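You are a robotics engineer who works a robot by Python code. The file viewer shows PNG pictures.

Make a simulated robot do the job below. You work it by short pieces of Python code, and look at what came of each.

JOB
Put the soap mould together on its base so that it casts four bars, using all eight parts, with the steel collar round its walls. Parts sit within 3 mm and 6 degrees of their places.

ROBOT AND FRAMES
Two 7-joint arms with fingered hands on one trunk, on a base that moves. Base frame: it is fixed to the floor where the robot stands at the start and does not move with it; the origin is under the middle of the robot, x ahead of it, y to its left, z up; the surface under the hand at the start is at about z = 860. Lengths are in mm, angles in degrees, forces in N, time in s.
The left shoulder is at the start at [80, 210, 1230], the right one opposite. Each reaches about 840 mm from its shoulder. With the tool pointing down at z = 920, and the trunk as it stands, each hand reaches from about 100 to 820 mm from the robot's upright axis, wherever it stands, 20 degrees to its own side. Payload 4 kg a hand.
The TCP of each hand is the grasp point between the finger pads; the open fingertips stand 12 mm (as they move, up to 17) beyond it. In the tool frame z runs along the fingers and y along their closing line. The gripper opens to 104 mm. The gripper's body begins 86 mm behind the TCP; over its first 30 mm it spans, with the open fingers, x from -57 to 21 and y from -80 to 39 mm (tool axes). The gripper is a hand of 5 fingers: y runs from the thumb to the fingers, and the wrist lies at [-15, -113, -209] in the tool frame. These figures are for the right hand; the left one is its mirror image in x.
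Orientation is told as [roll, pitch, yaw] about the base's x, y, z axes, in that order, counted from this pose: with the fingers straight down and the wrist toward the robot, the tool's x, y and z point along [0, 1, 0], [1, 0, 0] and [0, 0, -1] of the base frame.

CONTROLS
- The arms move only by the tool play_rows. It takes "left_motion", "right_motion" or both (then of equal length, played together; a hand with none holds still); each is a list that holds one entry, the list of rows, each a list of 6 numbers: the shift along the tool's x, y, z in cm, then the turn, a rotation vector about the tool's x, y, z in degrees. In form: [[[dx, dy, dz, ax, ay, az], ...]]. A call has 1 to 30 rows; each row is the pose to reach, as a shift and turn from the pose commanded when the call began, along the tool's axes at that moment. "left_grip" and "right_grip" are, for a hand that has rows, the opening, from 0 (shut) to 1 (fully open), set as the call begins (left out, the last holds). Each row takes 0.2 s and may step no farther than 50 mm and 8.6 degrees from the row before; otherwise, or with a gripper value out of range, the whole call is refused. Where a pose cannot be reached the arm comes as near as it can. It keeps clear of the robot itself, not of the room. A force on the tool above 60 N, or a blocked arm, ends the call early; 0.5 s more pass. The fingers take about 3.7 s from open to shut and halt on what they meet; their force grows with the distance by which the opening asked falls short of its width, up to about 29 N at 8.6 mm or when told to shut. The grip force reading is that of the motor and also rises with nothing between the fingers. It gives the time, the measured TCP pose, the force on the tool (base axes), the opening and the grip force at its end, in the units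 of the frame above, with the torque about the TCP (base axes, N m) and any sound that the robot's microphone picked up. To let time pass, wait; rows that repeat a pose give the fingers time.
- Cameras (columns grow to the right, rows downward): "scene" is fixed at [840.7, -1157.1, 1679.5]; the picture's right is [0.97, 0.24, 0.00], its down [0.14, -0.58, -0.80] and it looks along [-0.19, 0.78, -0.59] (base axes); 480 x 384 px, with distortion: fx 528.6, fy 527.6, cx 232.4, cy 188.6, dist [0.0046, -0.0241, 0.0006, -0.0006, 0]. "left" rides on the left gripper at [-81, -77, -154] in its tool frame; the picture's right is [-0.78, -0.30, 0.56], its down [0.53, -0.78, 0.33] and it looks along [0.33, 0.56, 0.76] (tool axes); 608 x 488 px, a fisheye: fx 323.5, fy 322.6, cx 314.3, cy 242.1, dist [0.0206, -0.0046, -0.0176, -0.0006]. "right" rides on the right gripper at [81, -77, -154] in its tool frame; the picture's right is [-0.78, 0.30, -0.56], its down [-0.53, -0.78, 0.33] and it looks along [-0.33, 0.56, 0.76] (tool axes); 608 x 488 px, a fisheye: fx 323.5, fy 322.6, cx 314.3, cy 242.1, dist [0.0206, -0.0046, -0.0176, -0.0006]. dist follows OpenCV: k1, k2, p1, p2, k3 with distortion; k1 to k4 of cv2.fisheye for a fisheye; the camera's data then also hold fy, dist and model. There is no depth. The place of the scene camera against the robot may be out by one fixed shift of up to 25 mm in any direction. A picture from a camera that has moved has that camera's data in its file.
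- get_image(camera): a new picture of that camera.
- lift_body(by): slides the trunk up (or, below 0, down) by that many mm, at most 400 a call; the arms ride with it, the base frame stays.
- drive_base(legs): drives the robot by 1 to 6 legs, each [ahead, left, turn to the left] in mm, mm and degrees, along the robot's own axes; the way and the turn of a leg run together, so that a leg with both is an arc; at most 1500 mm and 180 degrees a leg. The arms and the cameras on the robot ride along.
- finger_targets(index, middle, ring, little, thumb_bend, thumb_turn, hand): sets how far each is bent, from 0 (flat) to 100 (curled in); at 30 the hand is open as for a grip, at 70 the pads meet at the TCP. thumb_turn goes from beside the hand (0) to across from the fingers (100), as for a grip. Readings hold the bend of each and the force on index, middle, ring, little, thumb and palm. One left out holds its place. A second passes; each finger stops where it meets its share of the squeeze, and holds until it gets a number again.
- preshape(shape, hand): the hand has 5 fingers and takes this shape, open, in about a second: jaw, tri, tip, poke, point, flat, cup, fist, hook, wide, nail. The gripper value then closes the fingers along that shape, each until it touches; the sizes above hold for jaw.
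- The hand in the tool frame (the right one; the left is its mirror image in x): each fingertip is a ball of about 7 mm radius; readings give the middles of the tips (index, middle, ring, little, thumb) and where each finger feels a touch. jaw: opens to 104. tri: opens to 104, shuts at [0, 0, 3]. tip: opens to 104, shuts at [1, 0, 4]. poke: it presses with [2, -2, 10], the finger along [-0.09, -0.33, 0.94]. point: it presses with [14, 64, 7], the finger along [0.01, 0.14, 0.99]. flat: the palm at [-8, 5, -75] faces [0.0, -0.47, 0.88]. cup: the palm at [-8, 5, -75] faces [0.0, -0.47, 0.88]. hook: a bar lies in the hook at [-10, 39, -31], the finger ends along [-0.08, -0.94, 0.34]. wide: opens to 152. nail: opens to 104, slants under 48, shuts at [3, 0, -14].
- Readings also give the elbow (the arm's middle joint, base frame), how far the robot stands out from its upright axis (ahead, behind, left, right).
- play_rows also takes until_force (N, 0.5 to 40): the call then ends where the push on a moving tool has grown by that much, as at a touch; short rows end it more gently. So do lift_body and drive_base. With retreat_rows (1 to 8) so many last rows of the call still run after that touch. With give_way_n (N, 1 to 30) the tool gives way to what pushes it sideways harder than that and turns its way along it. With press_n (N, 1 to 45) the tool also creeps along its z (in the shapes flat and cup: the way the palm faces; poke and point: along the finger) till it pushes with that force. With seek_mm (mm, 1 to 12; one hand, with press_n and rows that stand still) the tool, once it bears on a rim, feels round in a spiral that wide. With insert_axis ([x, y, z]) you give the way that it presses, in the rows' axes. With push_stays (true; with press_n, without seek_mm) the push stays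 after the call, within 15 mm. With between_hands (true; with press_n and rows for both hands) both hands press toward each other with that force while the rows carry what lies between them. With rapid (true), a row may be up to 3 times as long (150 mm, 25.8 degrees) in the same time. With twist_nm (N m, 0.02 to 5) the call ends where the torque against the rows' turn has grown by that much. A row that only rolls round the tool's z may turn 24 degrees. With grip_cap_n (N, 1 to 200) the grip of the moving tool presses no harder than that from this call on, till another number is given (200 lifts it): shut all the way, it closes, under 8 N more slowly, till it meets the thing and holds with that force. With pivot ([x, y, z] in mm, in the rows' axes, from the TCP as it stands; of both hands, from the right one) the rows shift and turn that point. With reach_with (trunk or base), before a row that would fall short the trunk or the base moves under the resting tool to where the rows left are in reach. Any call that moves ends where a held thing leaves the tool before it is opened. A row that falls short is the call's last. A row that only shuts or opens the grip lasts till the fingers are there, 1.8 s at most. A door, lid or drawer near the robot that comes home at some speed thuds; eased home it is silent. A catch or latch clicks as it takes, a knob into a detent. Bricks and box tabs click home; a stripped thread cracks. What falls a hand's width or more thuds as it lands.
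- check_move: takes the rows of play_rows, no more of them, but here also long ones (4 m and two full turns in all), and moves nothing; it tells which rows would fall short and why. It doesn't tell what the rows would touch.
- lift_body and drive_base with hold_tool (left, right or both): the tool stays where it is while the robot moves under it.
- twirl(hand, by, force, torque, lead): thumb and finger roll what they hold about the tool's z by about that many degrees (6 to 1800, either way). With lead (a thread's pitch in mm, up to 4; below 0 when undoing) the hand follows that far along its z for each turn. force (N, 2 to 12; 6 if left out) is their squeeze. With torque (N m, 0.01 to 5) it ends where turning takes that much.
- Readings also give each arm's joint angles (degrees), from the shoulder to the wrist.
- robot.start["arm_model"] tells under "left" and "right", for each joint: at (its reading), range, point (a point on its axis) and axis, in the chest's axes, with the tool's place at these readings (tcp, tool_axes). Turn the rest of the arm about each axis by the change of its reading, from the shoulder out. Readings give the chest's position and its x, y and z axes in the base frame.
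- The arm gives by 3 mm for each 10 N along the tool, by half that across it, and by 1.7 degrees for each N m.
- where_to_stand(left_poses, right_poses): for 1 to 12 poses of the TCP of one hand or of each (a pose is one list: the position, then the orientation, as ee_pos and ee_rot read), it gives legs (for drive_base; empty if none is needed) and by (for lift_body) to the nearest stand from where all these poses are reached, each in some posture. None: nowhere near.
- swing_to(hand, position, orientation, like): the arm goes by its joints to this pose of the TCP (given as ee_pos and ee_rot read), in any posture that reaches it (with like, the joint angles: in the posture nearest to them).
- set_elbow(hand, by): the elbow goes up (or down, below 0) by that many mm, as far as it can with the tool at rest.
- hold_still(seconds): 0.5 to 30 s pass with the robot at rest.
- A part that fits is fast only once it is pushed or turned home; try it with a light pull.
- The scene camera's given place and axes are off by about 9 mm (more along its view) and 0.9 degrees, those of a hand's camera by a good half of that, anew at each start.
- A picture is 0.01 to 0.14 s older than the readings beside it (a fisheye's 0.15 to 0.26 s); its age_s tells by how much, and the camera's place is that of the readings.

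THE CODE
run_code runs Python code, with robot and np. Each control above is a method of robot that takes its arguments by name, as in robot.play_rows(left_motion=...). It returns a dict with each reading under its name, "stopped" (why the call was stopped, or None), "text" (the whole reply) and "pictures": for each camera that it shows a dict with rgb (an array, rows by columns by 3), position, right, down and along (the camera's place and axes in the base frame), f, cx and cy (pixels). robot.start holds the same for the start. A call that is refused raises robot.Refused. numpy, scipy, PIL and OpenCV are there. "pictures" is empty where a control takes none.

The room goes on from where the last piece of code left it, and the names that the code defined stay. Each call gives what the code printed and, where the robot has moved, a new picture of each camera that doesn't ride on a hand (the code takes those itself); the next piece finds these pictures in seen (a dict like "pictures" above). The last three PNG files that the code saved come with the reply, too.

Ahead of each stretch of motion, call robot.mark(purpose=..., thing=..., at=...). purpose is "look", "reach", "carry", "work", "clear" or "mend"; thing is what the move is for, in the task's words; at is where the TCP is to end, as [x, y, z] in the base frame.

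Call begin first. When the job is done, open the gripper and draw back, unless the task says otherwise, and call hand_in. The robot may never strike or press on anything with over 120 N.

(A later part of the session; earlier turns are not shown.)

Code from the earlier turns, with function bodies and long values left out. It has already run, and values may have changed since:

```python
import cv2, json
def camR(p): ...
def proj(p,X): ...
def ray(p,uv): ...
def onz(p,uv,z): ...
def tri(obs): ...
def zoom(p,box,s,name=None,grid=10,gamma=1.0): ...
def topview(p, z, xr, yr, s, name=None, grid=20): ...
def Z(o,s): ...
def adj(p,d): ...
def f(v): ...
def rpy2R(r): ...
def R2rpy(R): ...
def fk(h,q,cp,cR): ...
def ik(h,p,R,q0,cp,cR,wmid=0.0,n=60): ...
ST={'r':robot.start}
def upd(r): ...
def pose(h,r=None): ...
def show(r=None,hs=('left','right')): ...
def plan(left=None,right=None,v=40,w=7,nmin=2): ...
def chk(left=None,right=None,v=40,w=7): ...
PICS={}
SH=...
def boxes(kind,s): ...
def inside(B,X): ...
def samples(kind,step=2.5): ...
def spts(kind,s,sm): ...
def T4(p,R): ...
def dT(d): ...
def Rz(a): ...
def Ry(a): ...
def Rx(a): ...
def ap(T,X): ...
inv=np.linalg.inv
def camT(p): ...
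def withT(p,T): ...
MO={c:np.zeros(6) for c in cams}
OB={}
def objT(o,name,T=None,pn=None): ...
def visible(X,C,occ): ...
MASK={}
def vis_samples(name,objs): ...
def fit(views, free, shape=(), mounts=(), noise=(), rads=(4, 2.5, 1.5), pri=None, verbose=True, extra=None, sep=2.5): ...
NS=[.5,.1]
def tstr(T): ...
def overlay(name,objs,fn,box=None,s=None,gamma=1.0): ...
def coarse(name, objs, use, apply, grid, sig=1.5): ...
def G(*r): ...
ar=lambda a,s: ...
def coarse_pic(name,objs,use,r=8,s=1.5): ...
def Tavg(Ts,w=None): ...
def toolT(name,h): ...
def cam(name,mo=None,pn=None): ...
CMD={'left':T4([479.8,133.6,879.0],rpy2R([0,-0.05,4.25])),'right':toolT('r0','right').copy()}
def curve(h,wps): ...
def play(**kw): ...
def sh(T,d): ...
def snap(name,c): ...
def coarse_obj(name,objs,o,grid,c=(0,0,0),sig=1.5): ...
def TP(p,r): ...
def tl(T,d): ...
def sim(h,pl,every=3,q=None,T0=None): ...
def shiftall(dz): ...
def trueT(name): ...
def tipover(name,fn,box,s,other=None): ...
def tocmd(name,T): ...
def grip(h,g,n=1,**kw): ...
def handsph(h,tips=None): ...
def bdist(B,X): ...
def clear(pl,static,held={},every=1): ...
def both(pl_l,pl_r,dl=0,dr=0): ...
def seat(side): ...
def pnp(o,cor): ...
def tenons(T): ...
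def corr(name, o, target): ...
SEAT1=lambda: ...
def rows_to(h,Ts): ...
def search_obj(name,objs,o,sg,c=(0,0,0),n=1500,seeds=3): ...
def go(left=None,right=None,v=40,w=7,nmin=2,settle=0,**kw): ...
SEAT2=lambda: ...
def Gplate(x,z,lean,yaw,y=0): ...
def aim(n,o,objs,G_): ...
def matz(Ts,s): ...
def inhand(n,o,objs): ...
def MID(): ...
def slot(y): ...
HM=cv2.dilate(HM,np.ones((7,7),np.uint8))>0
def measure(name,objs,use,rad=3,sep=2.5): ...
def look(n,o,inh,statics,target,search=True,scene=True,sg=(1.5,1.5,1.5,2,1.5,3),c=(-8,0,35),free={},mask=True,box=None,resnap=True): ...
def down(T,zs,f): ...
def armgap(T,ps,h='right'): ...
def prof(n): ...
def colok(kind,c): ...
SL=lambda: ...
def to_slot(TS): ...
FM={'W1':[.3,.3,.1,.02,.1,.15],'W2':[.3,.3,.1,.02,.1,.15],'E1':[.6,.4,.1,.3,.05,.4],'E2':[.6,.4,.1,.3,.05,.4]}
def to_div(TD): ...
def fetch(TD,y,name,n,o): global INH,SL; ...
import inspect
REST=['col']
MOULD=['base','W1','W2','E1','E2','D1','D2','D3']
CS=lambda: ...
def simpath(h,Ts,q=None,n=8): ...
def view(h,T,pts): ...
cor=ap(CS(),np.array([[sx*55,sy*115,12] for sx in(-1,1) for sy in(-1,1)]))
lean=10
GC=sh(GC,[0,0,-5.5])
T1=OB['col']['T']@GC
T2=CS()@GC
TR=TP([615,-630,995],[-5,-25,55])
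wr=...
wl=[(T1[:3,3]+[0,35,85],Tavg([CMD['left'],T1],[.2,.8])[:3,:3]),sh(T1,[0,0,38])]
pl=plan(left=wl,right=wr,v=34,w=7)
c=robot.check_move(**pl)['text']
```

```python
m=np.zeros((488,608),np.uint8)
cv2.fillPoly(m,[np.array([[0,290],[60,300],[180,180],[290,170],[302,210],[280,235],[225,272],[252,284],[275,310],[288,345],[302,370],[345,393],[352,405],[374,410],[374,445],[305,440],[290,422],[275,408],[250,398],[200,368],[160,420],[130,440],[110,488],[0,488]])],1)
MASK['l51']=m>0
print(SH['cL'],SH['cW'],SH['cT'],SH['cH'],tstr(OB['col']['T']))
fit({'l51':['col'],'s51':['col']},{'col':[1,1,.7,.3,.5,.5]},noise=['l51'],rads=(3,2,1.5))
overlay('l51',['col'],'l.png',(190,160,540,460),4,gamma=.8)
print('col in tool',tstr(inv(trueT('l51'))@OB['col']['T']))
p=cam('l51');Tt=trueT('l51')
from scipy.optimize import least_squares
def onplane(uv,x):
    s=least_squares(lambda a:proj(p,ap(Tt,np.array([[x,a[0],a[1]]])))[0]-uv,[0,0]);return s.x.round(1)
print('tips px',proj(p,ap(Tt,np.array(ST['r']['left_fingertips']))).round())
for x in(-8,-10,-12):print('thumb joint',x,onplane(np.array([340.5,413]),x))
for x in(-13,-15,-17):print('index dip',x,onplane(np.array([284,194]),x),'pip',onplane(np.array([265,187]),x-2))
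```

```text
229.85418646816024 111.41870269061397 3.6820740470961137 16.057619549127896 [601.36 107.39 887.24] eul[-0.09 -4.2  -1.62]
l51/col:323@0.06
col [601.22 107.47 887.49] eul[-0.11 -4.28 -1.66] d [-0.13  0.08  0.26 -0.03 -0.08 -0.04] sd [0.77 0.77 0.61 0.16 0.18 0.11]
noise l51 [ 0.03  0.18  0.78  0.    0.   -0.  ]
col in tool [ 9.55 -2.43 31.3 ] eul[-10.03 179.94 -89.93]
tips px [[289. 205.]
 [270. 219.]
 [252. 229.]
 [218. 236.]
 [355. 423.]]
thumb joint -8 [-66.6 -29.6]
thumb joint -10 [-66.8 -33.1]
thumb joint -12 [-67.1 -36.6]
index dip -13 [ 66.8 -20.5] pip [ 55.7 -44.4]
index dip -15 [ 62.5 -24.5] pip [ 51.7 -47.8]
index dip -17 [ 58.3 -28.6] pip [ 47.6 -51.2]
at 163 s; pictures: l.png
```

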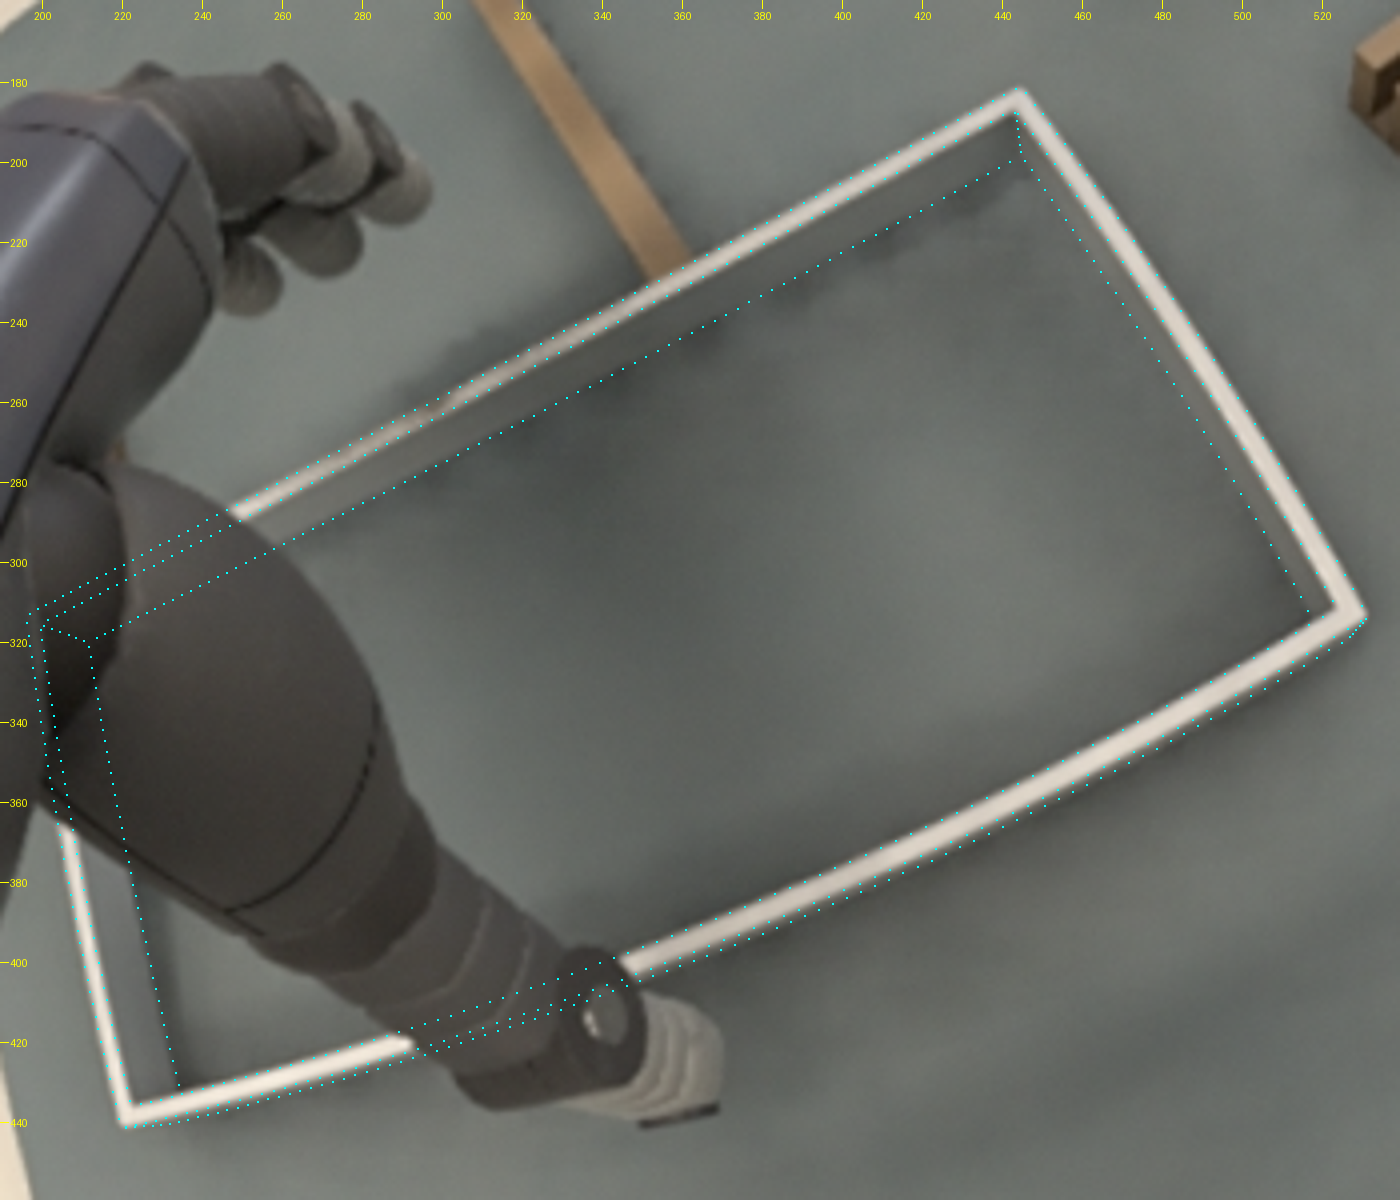

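```python
T1=tocmd('l51',OB['col']['T']@GC);print(T1[:3,3],R2rpy(T1[:3,:3]))
T1=sh(T1,[0,0.7,0])
go(left=[sh(T1,[0,0,19]),T1],v=16,settle=1);show(hs=['left'])
assert max(ST['r']['left_finger forces'])<2
grip('left',102/152,n=3,grip_cap_n=20);show(hs=['left']);print(ST['r']['left_bend'])
snap('l52','left');overlay('l52',['col'],'l.png',(160,120,580,460),3,gamma=.8)
```

```text
[600.73 101.7  883.46] [-10.07  -4.26  -1.68]
left off plan by [-1.53  1.7  -0.16]
t 163.6 stopped None chest [106.9, -159.8, 1228.5] base [100.0, -159.8, -0.1]
left pos [599.2, 104.1, 883.3] rot [-10.2, -4.1, -1.6] F [0.5, -0.2, 0.6] T [0.01, 0.02, 0.01] w 128.9 gf 0.1
   ff [0.0, 0.1, 0.0, 0.0, 0.0, 0.0] tips [[-5.8, 71.6, -4.9], [11.9, 72.1, -4.5], [26.9, 72.1, -8.0], [42.5, 68.0, -27.1], [-0.1, -72.2, -5.3]] q [-38.5, 32.6, 78.6, 103.0, 3.5, -85.6, -43.4] elb [294.2, -60.3, 974.0]
  + left joints allow a turn about the tool's z of [60.0, -210.0]
left off plan by [-1.34  1.28  0.86]
t 165.1 stopped None chest [105.3, -159.8, 1229.5] base [100.0, -159.8, -0.1]
left pos [599.2, 103.9, 884.3] rot [-10.1, -4.3, -1.8] F [-0.8, 1.1, 4.1] T [-0.05, 0.0, -0.08] w 107.5 gf 19.4
   ff [11.4, 5.4, 3.0, 0.0, 20.7, 0.0] tips [[-5.7, 61.7, 1.4], [10.9, 61.4, 1.4], [27.2, 61.7, -0.7], [43.5, 56.3, -18.3], [-0.4, -60.3, 0.8]] q [-38.1, 32.7, 78.3, 103.0, 3.5, -85.9, -43.7] elb [296.3, -60.6, 973.7]
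  + left_mean force [-0.23, -0.11, 1.75]
  + left_touch [[-5.9, 57.9, -1.9], [11.7, 56.6, 1.6], [27.6, 57.2, -4.1], None, [0.1, -55.2, -5.6]]
  + right_mean force [0.05, 0.1, 0.08]
  + left joints allow a turn about the tool's z of [60.0, -210.0]
[28.0, 29.0, 29.0, 32.0, 34.0, 97.0]
at 165 s; pictures: scene, l.png
```

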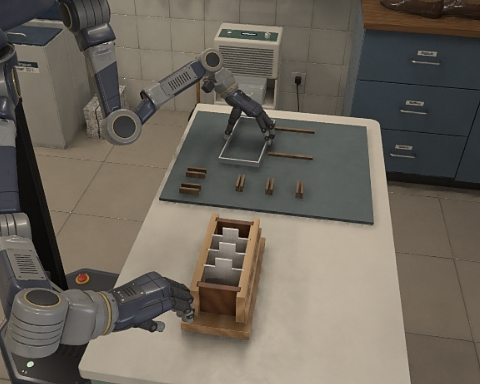

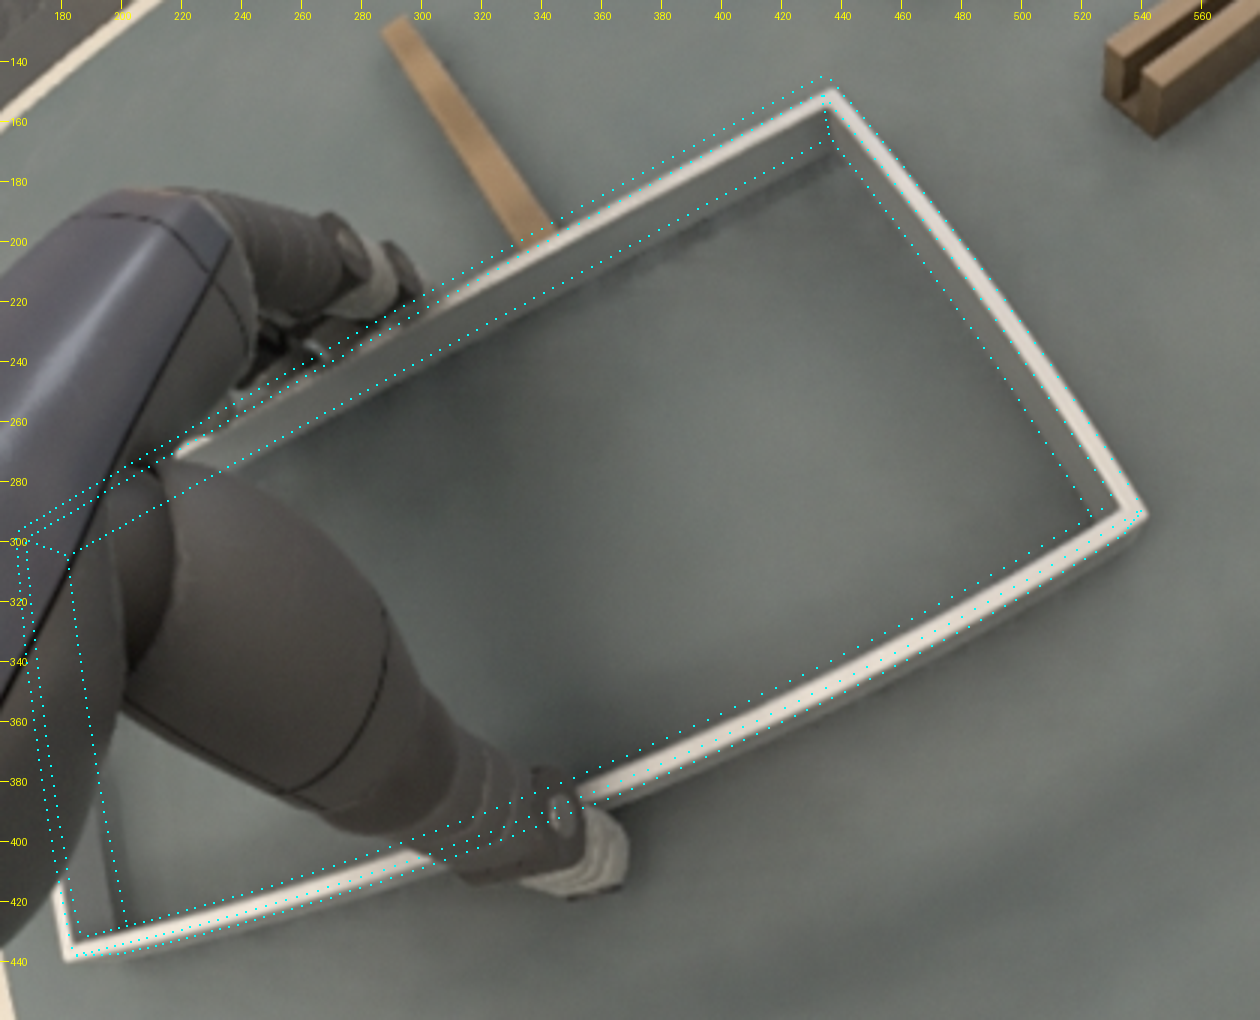

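```python
upd(robot.finger_targets(little=20,hand='left'));show(hs=['left']);print(ST['r']['left_bend'])
snap('l53','left')
m=np.zeros((488,608),np.uint8)
cv2.fillPoly(m,[np.array([[0,290],[60,300],[180,180],[280,180],[306,210],[304,226],[236,262],[220,266],[222,272],[252,282],[277,308],[292,338],[305,355],[335,370],[352,374],[358,386],[372,395],[372,420],[312,420],[292,400],[270,398],[240,387],[203,364],[180,416],[160,440],[110,488],[0,488]])],1)
HL=m>0;MASK['l53']=HL
print(coarse_pic('l53',['col'],['col'],4,1))
OB['col0']=dict(kind='col',T=OB['col']['T'].copy())
fit({'l53':['col']},{'col':[1.5,1,.7,.5,.7,.7]},noise=['l53'],rads=(3,2,1.5))
overlay('l53',['col'],'l.png',(160,120,580,460),3,gamma=.8)
IC=inv(trueT('l53'))@OB['col']['T'];print('col in tool',tstr(IC))
print('tips in collar frame',ap(inv(IC),np.array(ST['r']['left_fingertips'])).round(1))
```

```text
t 166.0 stopped None chest [105.2, -159.8, 1229.4] base [100.0, -159.8, -0.1]
left pos [598.9, 103.9, 884.1] rot [-10.1, -4.2, -1.8] F [-1.6, -0.4, 4.1] T [-0.03, 0.03, -0.05] w 109.1 gf 18.4
   ff [7.9, 6.3, 3.2, 0.0, 19.2, 0.0] tips [[-6.1, 63.7, 1.0], [10.9, 61.4, 1.4], [27.3, 63.2, -1.1], [46.3, 64.0, -24.3], [-0.4, -60.3, 0.8]] q [-38.1, 32.7, 78.4, 103.0, 3.5, -85.9, -43.6] elb [296.3, -60.6, 973.7]
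  + left_mean force [-1.83, 0.22, 3.63]
  + left_touch [[-5.9, 58.3, -2.6], [10.3, 56.5, 1.7], [27.6, 57.0, -4.4], None, [-1.5, -53.7, -6.8]]
  + right_mean force [-0.05, 0.07, 0.24]
[27.0, 28.0, 28.0, 22.0, 21.0, 97.0]
(array([ 0.,  0., -3.,  0.,  0.,  0.]), np.float64(12.23862233704444), np.float64(7.748756642761909))
l53/col:317@0.14
col [600.31 107.34 887.53] eul[ 0.72 -2.59 -1.63] d [-0.9  -0.15  0.11  0.83  1.68 -0.01] sd [0.94 0.77 0.61 0.2  0.2  0.11]
noise l53 [ 0.27  0.58  0.27 -0.03 -0.03  0.01]
col in tool [ 3.13  0.96 -4.92] eul[ -10.85 -178.37  -90.07]
tips in collar frame [[ 62.8 -10.3  -2.3]
 [ 60.6   6.4  -5.9]
 [ 62.5  22.9  -6.5]
 [ 62.8  46.   12.7]
 [-61.1  -4.5  -6.7]]
at 166 s; pictures: scene, l.png
```

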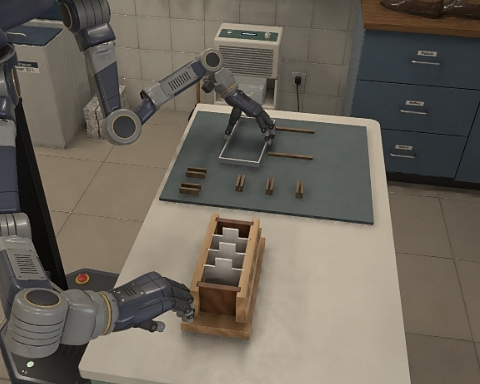

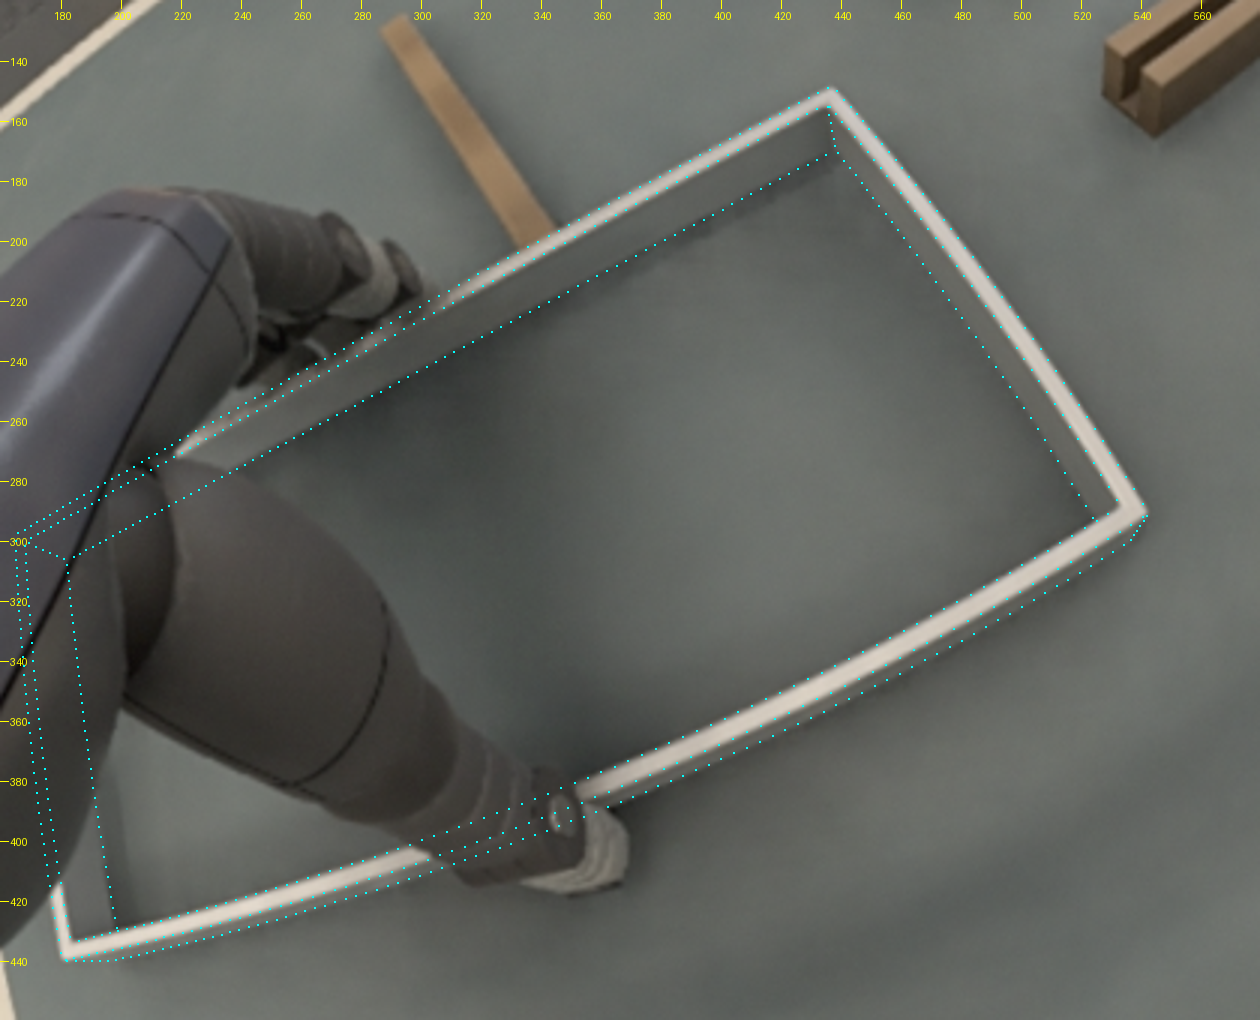

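```python
T2=CS()@inv(IC)
robot.mark(purpose='carry',thing='steel collar round the mould walls',at=T2[:3,3].round().tolist())
play(**rows_to('left',[sh(CMD['left'],[0,0,z]) for z in(3,8,15,22,25)]));show(hs=['left'])
snap('l54','left');MASK['l54']=HL
OB['col']['T']=trueT('l54')@IC
search_obj('l54',['col'],'col',(1,1,1,2,2,1),(0,0,0),600)
fit({'l54':['col']},{'col':[3]*6},rads=(3,2,1.5))
overlay('l54',['col'],'l.png',(160,120,580,460),3,gamma=.8)
I2=inv(trueT('l54'))@OB['col']['T'];print('col in tool',tstr(I2),'slip',tstr(inv(IC)@I2))
print('tips in collar frame',ap(inv(I2),np.array(ST['r']['left_fingertips'])).round(1))
```

```text
left off plan by [ 0.33 -1.28 -1.45]
t 167.3 stopped None chest [106.6, -158.4, 1229.8] base [100.0, -159.8, -0.1]
left pos [600.7, 101.5, 907.1] rot [-10.1, -4.2, -1.7] F [0.1, -0.3, -2.6] T [0.0, 0.01, 0.0] w 108.8 gf 18.5
   ff [8.3, 6.9, 3.3, 0.0, 18.6, 0.0] tips [[-5.7, 64.3, 0.7], [11.4, 63.6, 2.3], [28.1, 63.4, -1.2], [46.2, 61.7, -22.6], [-1.2, -60.4, 1.5]] q [-36.4, 35.9, 76.1, 105.0, 0.4, -89.4, -43.4] elb [309.3, -64.9, 984.1]
  + left_touch [[-6.1, 57.7, -2.7], [11.1, 58.0, 1.7], [28.1, 58.1, -5.2], None, [-0.8, -52.5, -6.6]]
  + left joints allow a turn about the tool's z of [180.0, -210.0]
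l54/col:361@0.15
col [602.46 105.9  911.46] eul[ 2.25 -2.66 -1.19] d [-1.5   1.26  1.85 -1.46  1.88 -0.23] sd [0.06 0.19 0.17 0.21 0.2  0.06]
col in tool [ 3.06  1.77 -4.38] eul[ -12.36 -178.52  -90.31] slip [ 0.83 -0.17 -0.49] eul[ 1.51 -0.11  0.28]
tips in collar frame [[ 62.5 -10.   -1.4]
 [ 62.1   6.4  -6.6]
 [ 62.   23.5  -6.8]
 [ 59.9  45.7  10.2]
 [-62.   -5.1  -6.5]]
at 167 s; pictures: scene, l.png
```

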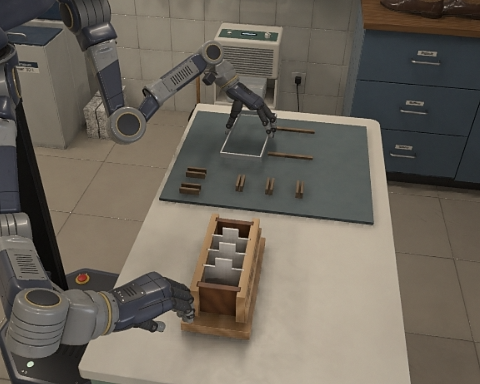

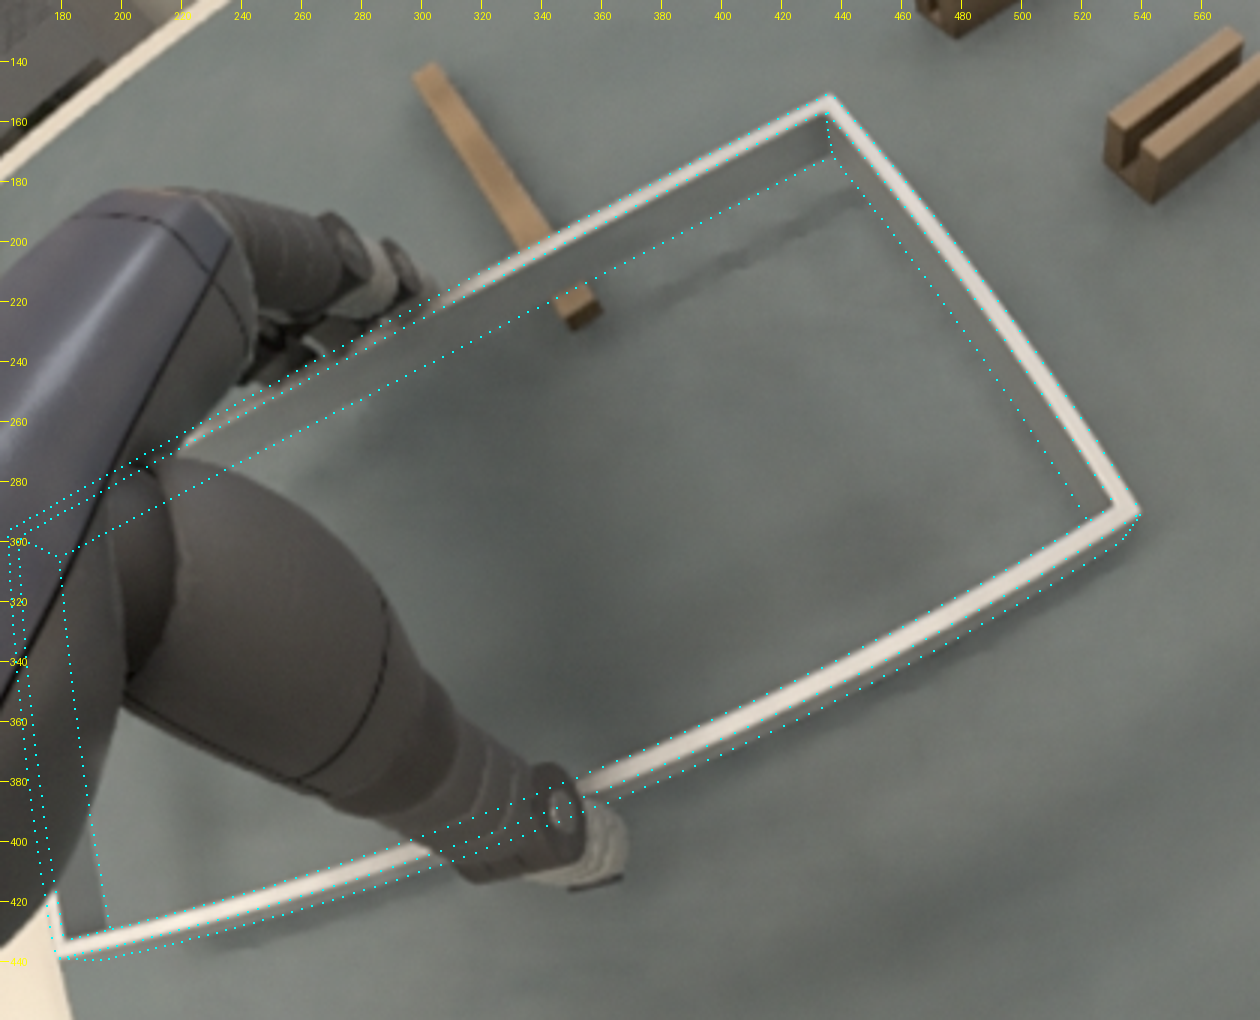

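```python
IC=I2;OB['held']=dict(kind='col',hand='left',T=IC)
T2=CS()@inv(IC);R_=lambda f:Tavg([CMD['left'],T2],[1-f,f])[:3,:3]
wl=[(np.array([603,75,945.]),R_(.15)),(np.array([625,-110,1010.]),R_(.65)),(np.array([654,-330,1015.]),R_(.97)),(T2[:3,3]+[-2,25,62],R_(.999)),sh(T2,[0,1.5,42])]
pl=plan(left=wl,v=28);clear(pl,MOULD,{'left':'held'},2);sim('left',pl,4);c=robot.check_move(**pl)['text'];print(c,len(pl['left_motion'][0]));assert c.startswith('every row')
go(left=wl,v=28,settle=2);show()
def lookc(n,search=True,resnap=True,free={}):
    global IC
    ln,rn,sn='l'+n,'r'+n,'s'+n
    if resnap:snap(ln,'left');snap(rn,'right');snap(sn,'scene')
    MASK[ln]=HL;MASK[rn]=HM
    OB['col']['T']=toolT(ln,'left')@IC
    for k in(ln,rn):coarse_pic(k,MOULD+['col'],MOULD,5,1);fit({k:MOULD+['-col']},{},noise=[k],rads=(3,2),verbose=False)
    OB['col']['T']=trueT(ln)@IC
    if search:search_obj(ln,MOULD+['col'],'col',(1,1,1,2,1.5,1),(0,0,0),600)
    fit({k:MOULD+['col'] for k in(ln,rn,sn)},{'col':[3]*6,**free},noise=[ln,rn],rads=(3,2,1.5))
    new=inv(trueT(ln))@OB['col']['T'];print('slip',tstr(inv(IC)@new));print('vs seat',tstr(inv(CS())@OB['col']['T']))
    overlay(ln,MOULD+['col'],'l.png',(160,120,580,460),3,gamma=.8);overlay(rn,MOULD+['col'],'r.png',gamma=.8)
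    return new
I2=lookc('55')
```

```text
0: L[601.  98. 914.] R[ 615. -630.  995.] hands 634 | left-W2 372 | right-W2 81 | held-base 278
2: L[605.  62. 942.] R[ 615. -630.  995.] hands 599 | left-base 343 | right-W2 81 | held-base 246
4: L[610.  12. 966.] R[ 615. -630.  995.] hands 553 | left-base 301 | right-W2 81 | held-base 205
6: L[617. -39. 985.] R[ 615. -630.  995.] hands 504 | left-base 259 | right-W2 81 | held-W1 163
8: L[623. -93. 998.] R[ 615. -630.  995.] hands 454 | left-W1 210 | right-W2 81 | held-W1 113
10: L[ 630. -147. 1007.] R[ 615. -630.  995.] hands 403 | left-W1 161 | right-W2 81 | held-W1 68
12: L[ 637. -202. 1012.] R[ 615. -630.  995.] hands 352 | left-W1 113 | right-W2 81 | held-W2 45
14: L[ 644. -257. 1013.] R[ 615. -630.  995.] hands 300 | left-W1 72 | right-W2 81 | held-D3 28
16: L[ 651. -311. 1013.] R[ 615. -630.  995.] hands 248 | left-W2 50 | right-W2 81 | held-D2 25
18: L[ 657. -366. 1008.] R[ 615. -630.  995.] hands 197 | left-W1 45 | right-W2 81 | held-D1 22
20: L[ 661. -407.  993.] R[ 615. -630.  995.] hands 154 | left-W1 31 | right-held 80 | held-W2 28
22: L[ 662. -423.  982.] R[ 615. -630.  995.] hands 134 | left-W1 20 | right-held 67 | held-W2 16
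left 3 tcp [608.  38. 955.] q [-46.  41.  71. 110. -11. -91. -32.] e 0.0 elb [ 304.  -97. 1000.] wr [ 482.   92. 1150.]
left 7 tcp [620. -66. 992.] q [-59.  48.  63. 108. -26. -88. -16.] e 0.0 elb [ 280. -139. 1021.] wr [ 495.  -13. 1188.]
left 11 tcp [ 634. -174. 1010.] q [-67.  54.  56.  96. -38. -82.   1.] e 0.0 elb [ 262. -169. 1044.] wr [ 510. -122. 1207.]
left 15 tcp [ 648. -284. 1013.] q [-69.  61.  51.  77. -49. -75.  19.] e 0.0 elb [ 261. -190. 1072.] wr [ 525. -232. 1211.]
left 19 tcp [ 659. -389. 1001.] q [-66.  69.  46.  49. -58. -67.  40.] e 0.0 elb [ 284. -203. 1109.] wr [ 537. -338. 1199.]
left 23 tcp [ 662. -424.  981.] q [-63.  72.  44.  36. -61. -62.  49.] e 0.0 elb [ 300. -201. 1121.] wr [ 540. -372. 1179.]
every row is in reach
left fingertips at the last pose, as now bent (base frame): [[727.0, -425.0, 981.0], [725.0, -409.0, 977.0], [724.0, -392.0, 976.0], [721.0, -370.0, 994.0], [603.0, -428.0, 977.0]] 24
left off plan by [ 1.49  2.7  -1.5 ]
t 173.3 stopped None chest [106.9, -160.3, 1228.3] base [100.0, -159.8, -0.1]
left pos [663.8, -421.6, 979.7] rot [-12.4, -1.5, 3.5] F [0.8, 0.2, -3.8] T [-0.02, 0.02, 0.02] w 108.6 gf 18.3
   ff [8.2, 6.9, 3.3, 0.0, 18.7, 0.0] tips [[-5.7, 64.3, 0.7], [11.4, 63.6, 2.3], [28.1, 62.7, -1.9], [46.2, 61.7, -22.6], [-1.2, -60.4, 1.5]] q [-63.0, 69.9, 42.5, 39.3, -57.9, -63.5, 47.3] elb [298.3, -199.9, 1109.2]
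right pos [614.5, -629.2, 995.9] rot [-5.1, -24.7, 55.2] F [-0.1, 0.5, -0.3] T [-0.02, 0.0, -0.01] w 21.5 gf 0.0
   ff [0.0, 0.0, 0.0, 0.0, 0.0, 0.0] tips [[5.5, 17.7, 4.3], [-11.1, 17.7, 4.6], [-27.8, 19.0, 0.1], [-42.2, 20.3, -12.1], [0.9, -18.9, 2.6]] q [60.4, 56.6, -17.8, 49.5, 79.1, -102.5, -85.8] elb [294.9, -578.4, 1046.5]
  + left_mean force [0.23, 0.0, -3.04]
  + left_touch [[-6.0, 57.6, -1.9], [11.7, 58.2, 2.7], [27.9, 57.5, -5.8], None, [-1.3, -52.8, -5.8]]
  + right_mean force [-0.37, 0.02, 0.29]
  + left joints allow a turn about the tool's z of [100.0, -20.0]
l55/base:40@0.18 l55/W1:131@0.08 l55/W2:263@0.24 l55/E1:150@0.20 l55/E2:17@0.09 l55/D1:61@0.26 l55/D2:120@0.23 l55/D3:4@0.37 l55/col:426@0.37 r55/base:279@0.23 r55/W1:130@0.14 r55/W2:311@0.21 r55/E1:41@0.37 r55/D1:28@0.13 r55/D2:7@0.07 r55/D3:5@0.40 r55/col:188@0.23 s55/base:95@0.25 s55/W1:56@0.16 s55/W2:16@0.03 s55/E1:51@0.17 s55/E2:46@0.06 s55/D1:25@0.21 s55/D2:26@0.21 s55/D3:27@0.25 s55/col:43@0.74
col [ 666.9  -419.6   980.85] eul[ 0.29 -0.42  3.84] d [-0.12  0.88  0.99 -0.73 -0.18 -0.23] sd [0.1  0.09 0.15 0.09 0.1  0.06]
noise l55 [-0.34  1.46  2.58 -0.12 -0.03  0.05]
noise r55 [-0.67 -2.49 -0.87  0.   -0.05  0.  ]
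slip [ 0.26 -0.14  0.39] eul[ 0.37 -0.34  0.02]
vs seat [ 3.27  1.93 37.98] eul[ 0.33 -0.49 -0.14]
at 173 s; pictures: scene, l.png, r.png
```

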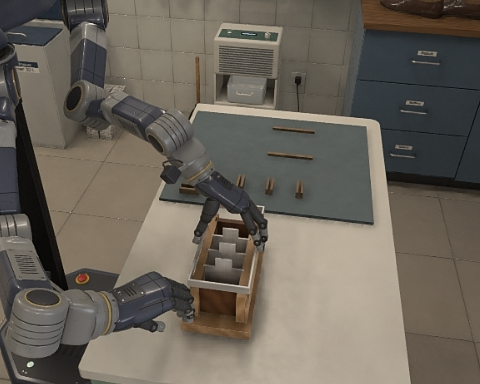

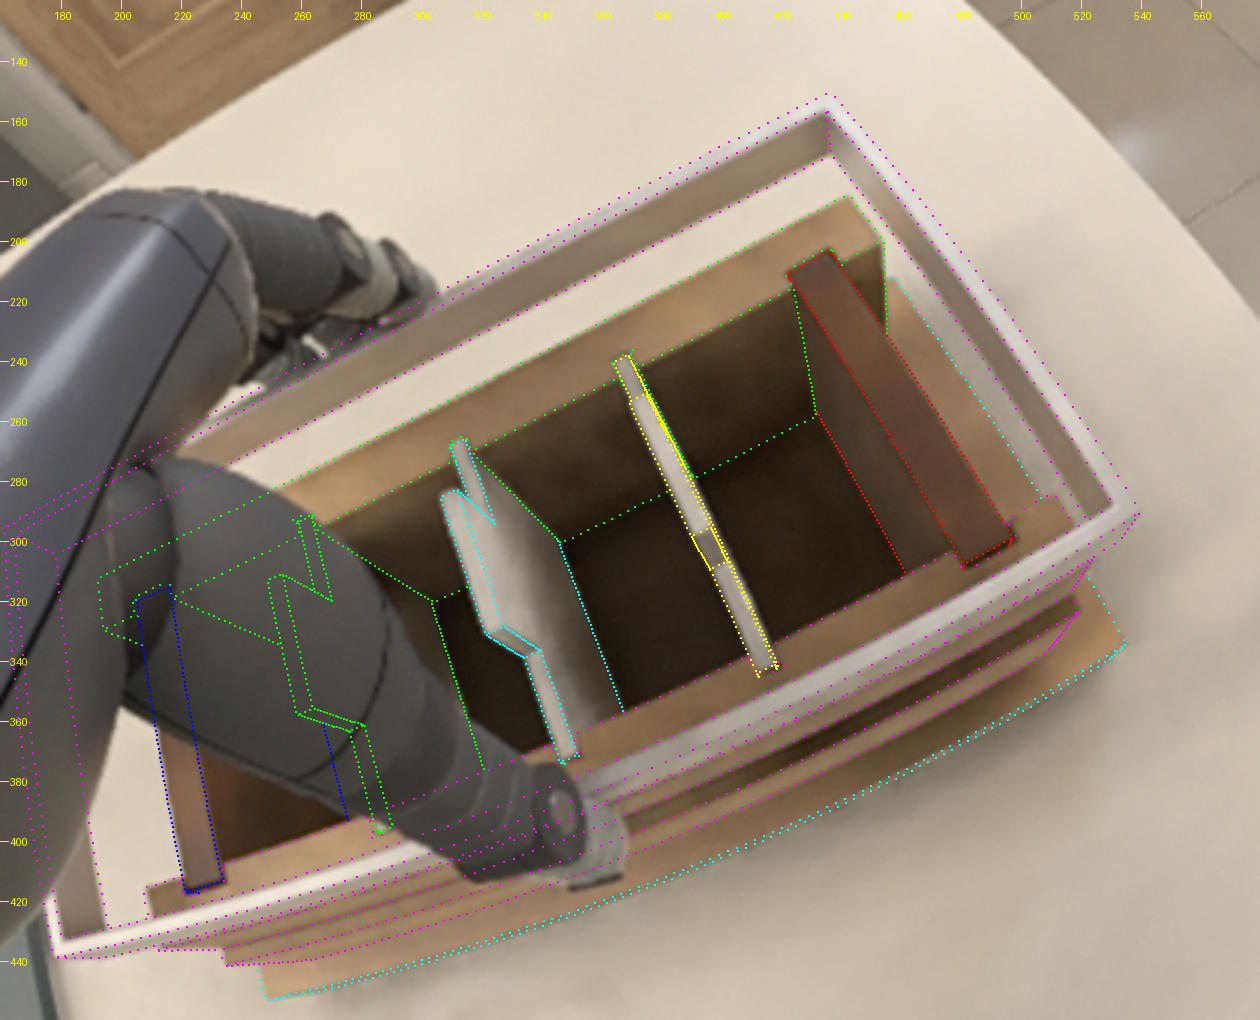

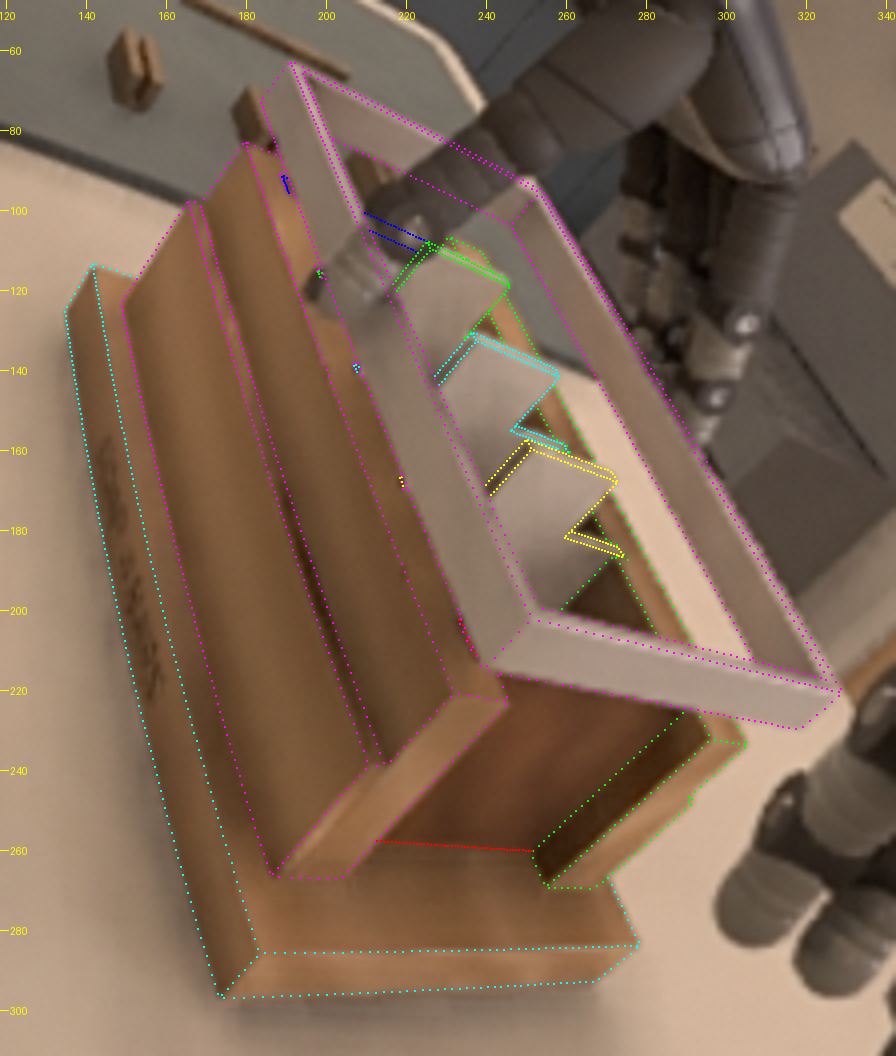

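```python
import copy
SH_bak=dict(SH);OB_bak={k:OB[k]['T'].copy() for k in MOULD+['col']}
V={k:MOULD+['col'] for k in('l55','r55','s55')};V['r51']=MOULD
FM2={k:FM[k] for k in('W1','W2','E1','E2','base','D1')};FM2['D2']=FM['D1'];FM2['D3']=FM['D1']
FM2['W1']=FM2['W2']=[.3,.3,.1,.02,.3,.15]
fit(V,{'col':[3]*6,**FM2},shape=['cL','cW','cT','cH','L','T','hl'],noise=['l55','r55','r51'],rads=(2,1.5,1.5),pri={'L':.3,'T':.2})
print('vs seat',tstr(inv(CS())@OB['col']['T']))
def gaps():
    out=[]
    for w in('W1','W2'):
        for sy in(-1,1):
            c=ap(inv(OB['col']['T'])@OB[w]['T'],[-SH['T'],sy*SH['L']/2,SH['H']])
            print(w,'corner',c.round(2),'gap x %.2f y %.2f'%(SH['cW']/2-SH['cT']-abs(c[0]),SH['cL']/2-SH['cT']-abs(c[1])),'z %.2f'%(-c[2]-SH['cH']))
gaps()
overlay('l55',MOULD+['col'],'l.png',(330,130,560,400),5,gamma=.8)
```

```text
l55/base:40@0.14 l55/W1:132@0.10 l55/W2:256@0.19 l55/E1:150@0.15 l55/E2:17@0.09 l55/D1:55@0.11 l55/D2:120@0.15 l55/D3:5@0.07 l55/col:428@0.12 r55/base:280@0.15 r55/W1:129@0.08 r55/W2:311@0.13 r55/E1:41@0.35 r55/D1:30@0.11 r55/D2:7@0.06 r55/D3:5@0.34 r55/col:137@0.12 s55/base:94@0.23 s55/W1:56@0.19 s55/W2:17@0.08 s55/E1:50@0.24 s55/E2:46@0.07 s55/D1:26@0.20 s55/D2:26@0.27 s55/D3:27@0.21 s55/col:43@0.55 r51/base:273@0.10 r51/W1:150@0.09 r51/W2:453@0.10 r51/E1:139@0.33 r51/E2:79@0.19 r51/D1:37@0.15 r51/D2:7@0.21 r51/D3:5@0.38
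col [ 667.06 -419.1   980.14] eul[ 0.24 -0.12  3.89] d [ 0.19  0.48 -0.71 -0.05  0.3   0.05] sd [0.23 0.28 0.29 0.12 0.19 0.07]
W1 [ 699.17 -419.35  882.76] eul[   0.02    0.08 -176.11] d [ 0.07 -0.35  0.01  0.   -0.07 -0.03] sd [0.22 0.17 0.09 0.02 0.19 0.08]
W2 [ 628.19 -424.34  883.05] eul[-0.04  0.31  3.95] d [ 0.12 -0.32  0.01  0.    0.02 -0.1 ] sd [0.19 0.17 0.09 0.02 0.11 0.06]
E1 [ 670.25 -513.47  882.88] eul[0.13 0.04 3.66] d [-0.    0.29 -0.02 -0.03 -0.    0.18] sd [0.6  0.2  0.09 0.15 0.05 0.19]
E2 [ 657.17 -329.6   882.78] eul[0.21 0.06 3.19] d [-0.03  0.14 -0.   -0.07 -0.   -0.08] sd [0.57 0.31 0.1  0.24 0.05 0.37]
base [ 663.43 -421.43  882.61] eul[0.1  0.04 3.95] d [-0.14  0.17  0.   -0.   -0.    0.04] sd [0.2  0.18 0.05 0.01 0.01 0.07]
D1 [ 667.01 -464.6   882.91] eul[-0.02  0.04  3.53] d [-0.02 -0.02 -0.    0.   -0.    0.12] sd [0.23 0.29 0.1  0.2  0.05 0.24]
D2 [ 664.07 -421.55  882.91] eul[-0.01  0.05  3.69] d [ 0.4   0.11  0.01 -0.12  0.    0.2 ] sd [0.24 0.27 0.1  0.19 0.05 0.18]
D3 [ 660.59 -378.66  882.88] eul[0.04 0.04 3.52] d [-0.09  0.   -0.   -0.06 -0.    0.03] sd [0.41 0.28 0.1  0.28 0.05 0.4 ]
{'cL': (230.26, 0.51), 'cW': (111.27, 0.31), 'cT': (3.37, 0.07), 'cH': (15.31, 0.14), 'L': (220.31, 0.23), 'T': (15.95, 0.08), 'hl': (44.39, 0.17)}
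noise l55 [-0.22  1.51  2.48 -0.07  0.02  0.07]
noise r55 [-0.77 -2.24 -0.73  0.02  0.   -0.01]
noise r51 [-0.72 -2.78 -1.28  0.1   0.06  0.01]
vs seat [ 3.36  2.42 37.67] eul[ 0.28 -0.23 -0.03]
W1 corner [ 47.81 107.65 -27.88] gap x 4.46 y 4.11 z 12.57
W1 corner [  47.82 -112.66  -26.85] gap x 4.45 y -0.90 z 11.54
W2 corner [ -54.64 -112.81  -26.25] gap x -2.38 y -1.06 z 10.94
W2 corner [-54.87 107.5  -27.34] gap x -2.60 y 4.26 z 12.03
at 173 s; pictures: l.png
```

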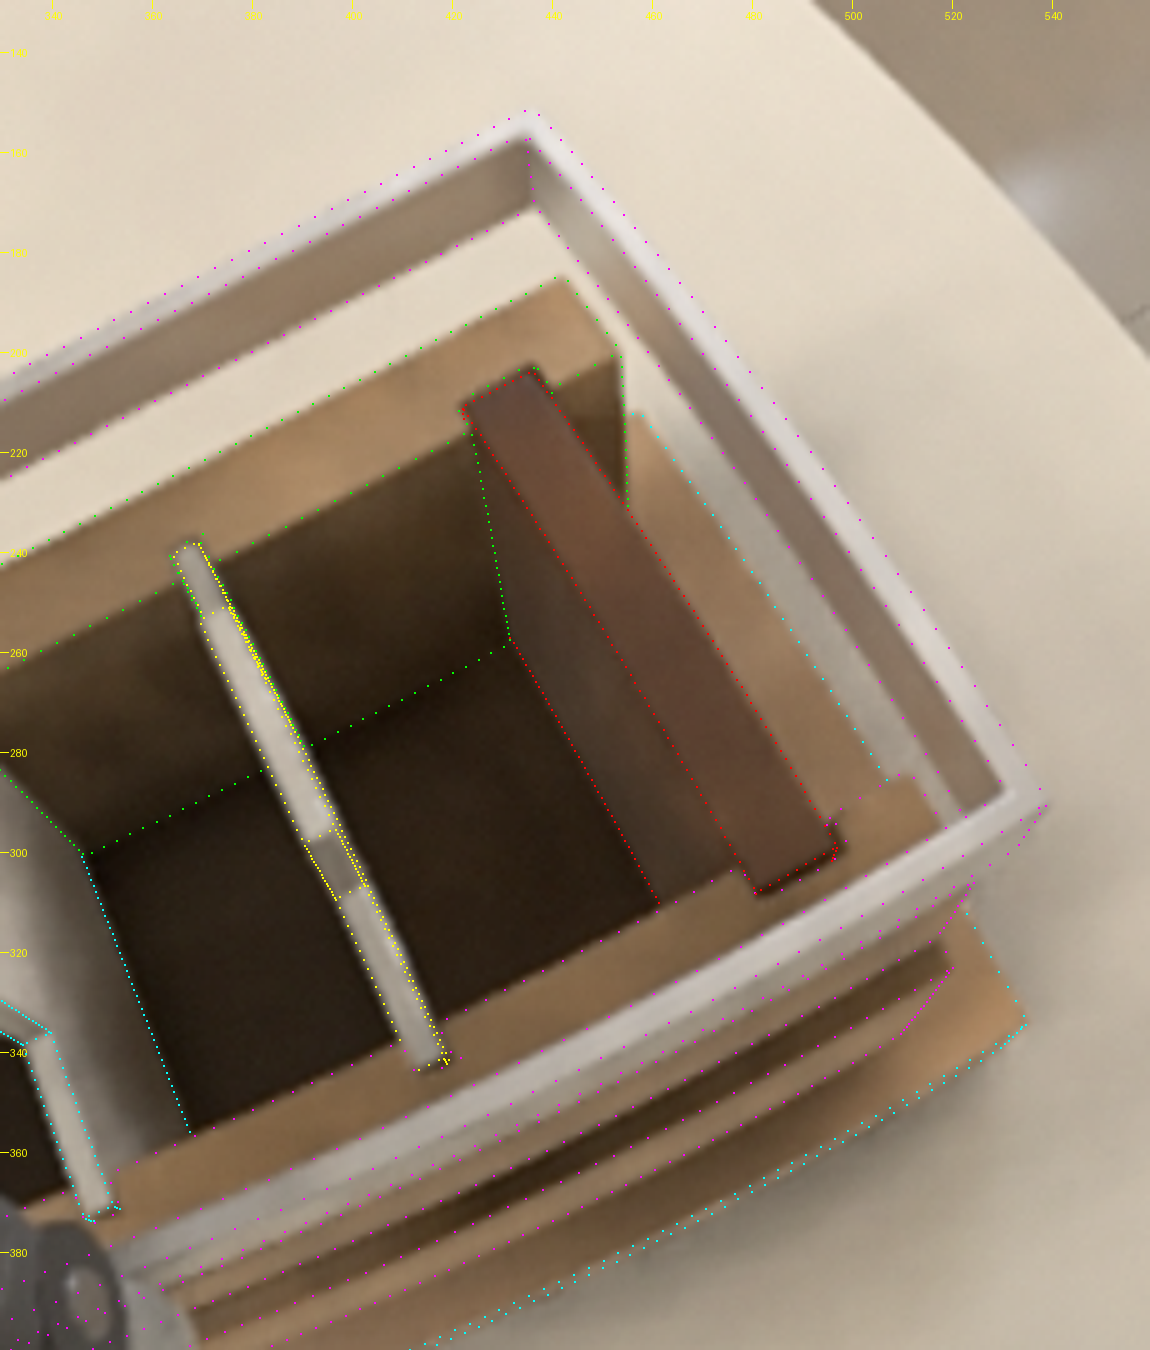

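```python
IC=inv(trueT('l55'))@OB['col']['T']
T=corr('l55','col',CS()@dT([0,0,29,0,0,0]))
go(left=[T],v=4,w=2.5,settle=2);show(hs=['left'])
IC=lookc('56',search=False);gaps()
```

```text
left off plan by [ 0.53  1.05 -1.19]
t 174.5 stopped None chest [106.9, -160.4, 1228.3] base [100.0, -159.8, -0.1]
left pos [659.8, -425.6, 971.2] rot [-12.3, -1.5, 4.1] F [-0.1, -0.1, -4.0] T [0.01, 0.0, 0.01] w 108.6 gf 18.6
   ff [8.3, 6.8, 3.4, 0.0, 18.6, 0.0] tips [[-5.7, 64.3, 0.7], [11.4, 63.6, 2.3], [28.1, 62.7, -1.9], [46.2, 61.7, -22.6], [-1.2, -60.4, 1.5]] q [-63.2, 69.4, 42.2, 38.3, -58.4, -63.1, 49.3] elb [294.2, -198.8, 1110.9]
  + left_mean force [0.1, 0.18, -3.17]
  + left_touch [[-5.4, 58.3, -1.7], [11.2, 57.7, 1.8], [28.1, 58.4, -4.5], None, [-1.0, -52.6, -5.9]]
  + right_mean force [0.05, -0.33, 0.34]
  + left joints allow a turn about the tool's z of [100.0, -20.0]
l56/base:39@0.13 l56/W1:130@0.10 l56/W2:185@0.12 l56/E1:147@0.20 l56/E2:17@0.10 l56/D1:118@0.19 l56/D2:123@0.13 l56/col:486@0.17 r56/base:275@0.17 r56/W1:130@0.12 r56/W2:289@0.12 r56/E1:46@0.33 r56/E2:8@0.09 r56/D1:37@0.14 r56/D2:7@0.06 r56/D3:5@0.37 r56/col:171@0.15 s56/base:94@0.25 s56/W1:52@0.12 s56/W2:15@0.13 s56/E1:53@0.21 s56/E2:38@0.09 s56/D1:26@0.20 s56/D2:26@0.28 s56/D3:27@0.20 s56/col:35@0.15
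col [ 662.98 -421.83  972.71] eul[ 0.33 -0.02  4.39] d [-0.07  0.03  0.04 -0.02  0.01  0.02] sd [0.08 0.08 0.13 0.08 0.09 0.05]
noise l56 [-0.38  1.12  1.89 -0.07  0.14  0.02]
noise r56 [-0.84 -2.25 -0.64  0.01 -0.01 -0.03]
slip [-0.07  0.03  0.04] eul[-0.02  0.01  0.02]
vs seat [-0.88 -0.01 30.22] eul[ 0.36 -0.13  0.47]
W1 corner [ 53.07 109.63 -20.53] gap x -0.81 y 2.12 z 5.22
W1 corner [  51.16 -110.67  -19.18] gap x 1.10 y 1.09 z 3.87
W2 corner [ -51.29 -109.93  -18.76] gap x 0.97 y 1.83 z 3.45
W2 corner [-49.6  110.37 -20.18] gap x 2.66 y 1.38 z 4.87
at 175 s; pictures: scene, l.png, r.png
```

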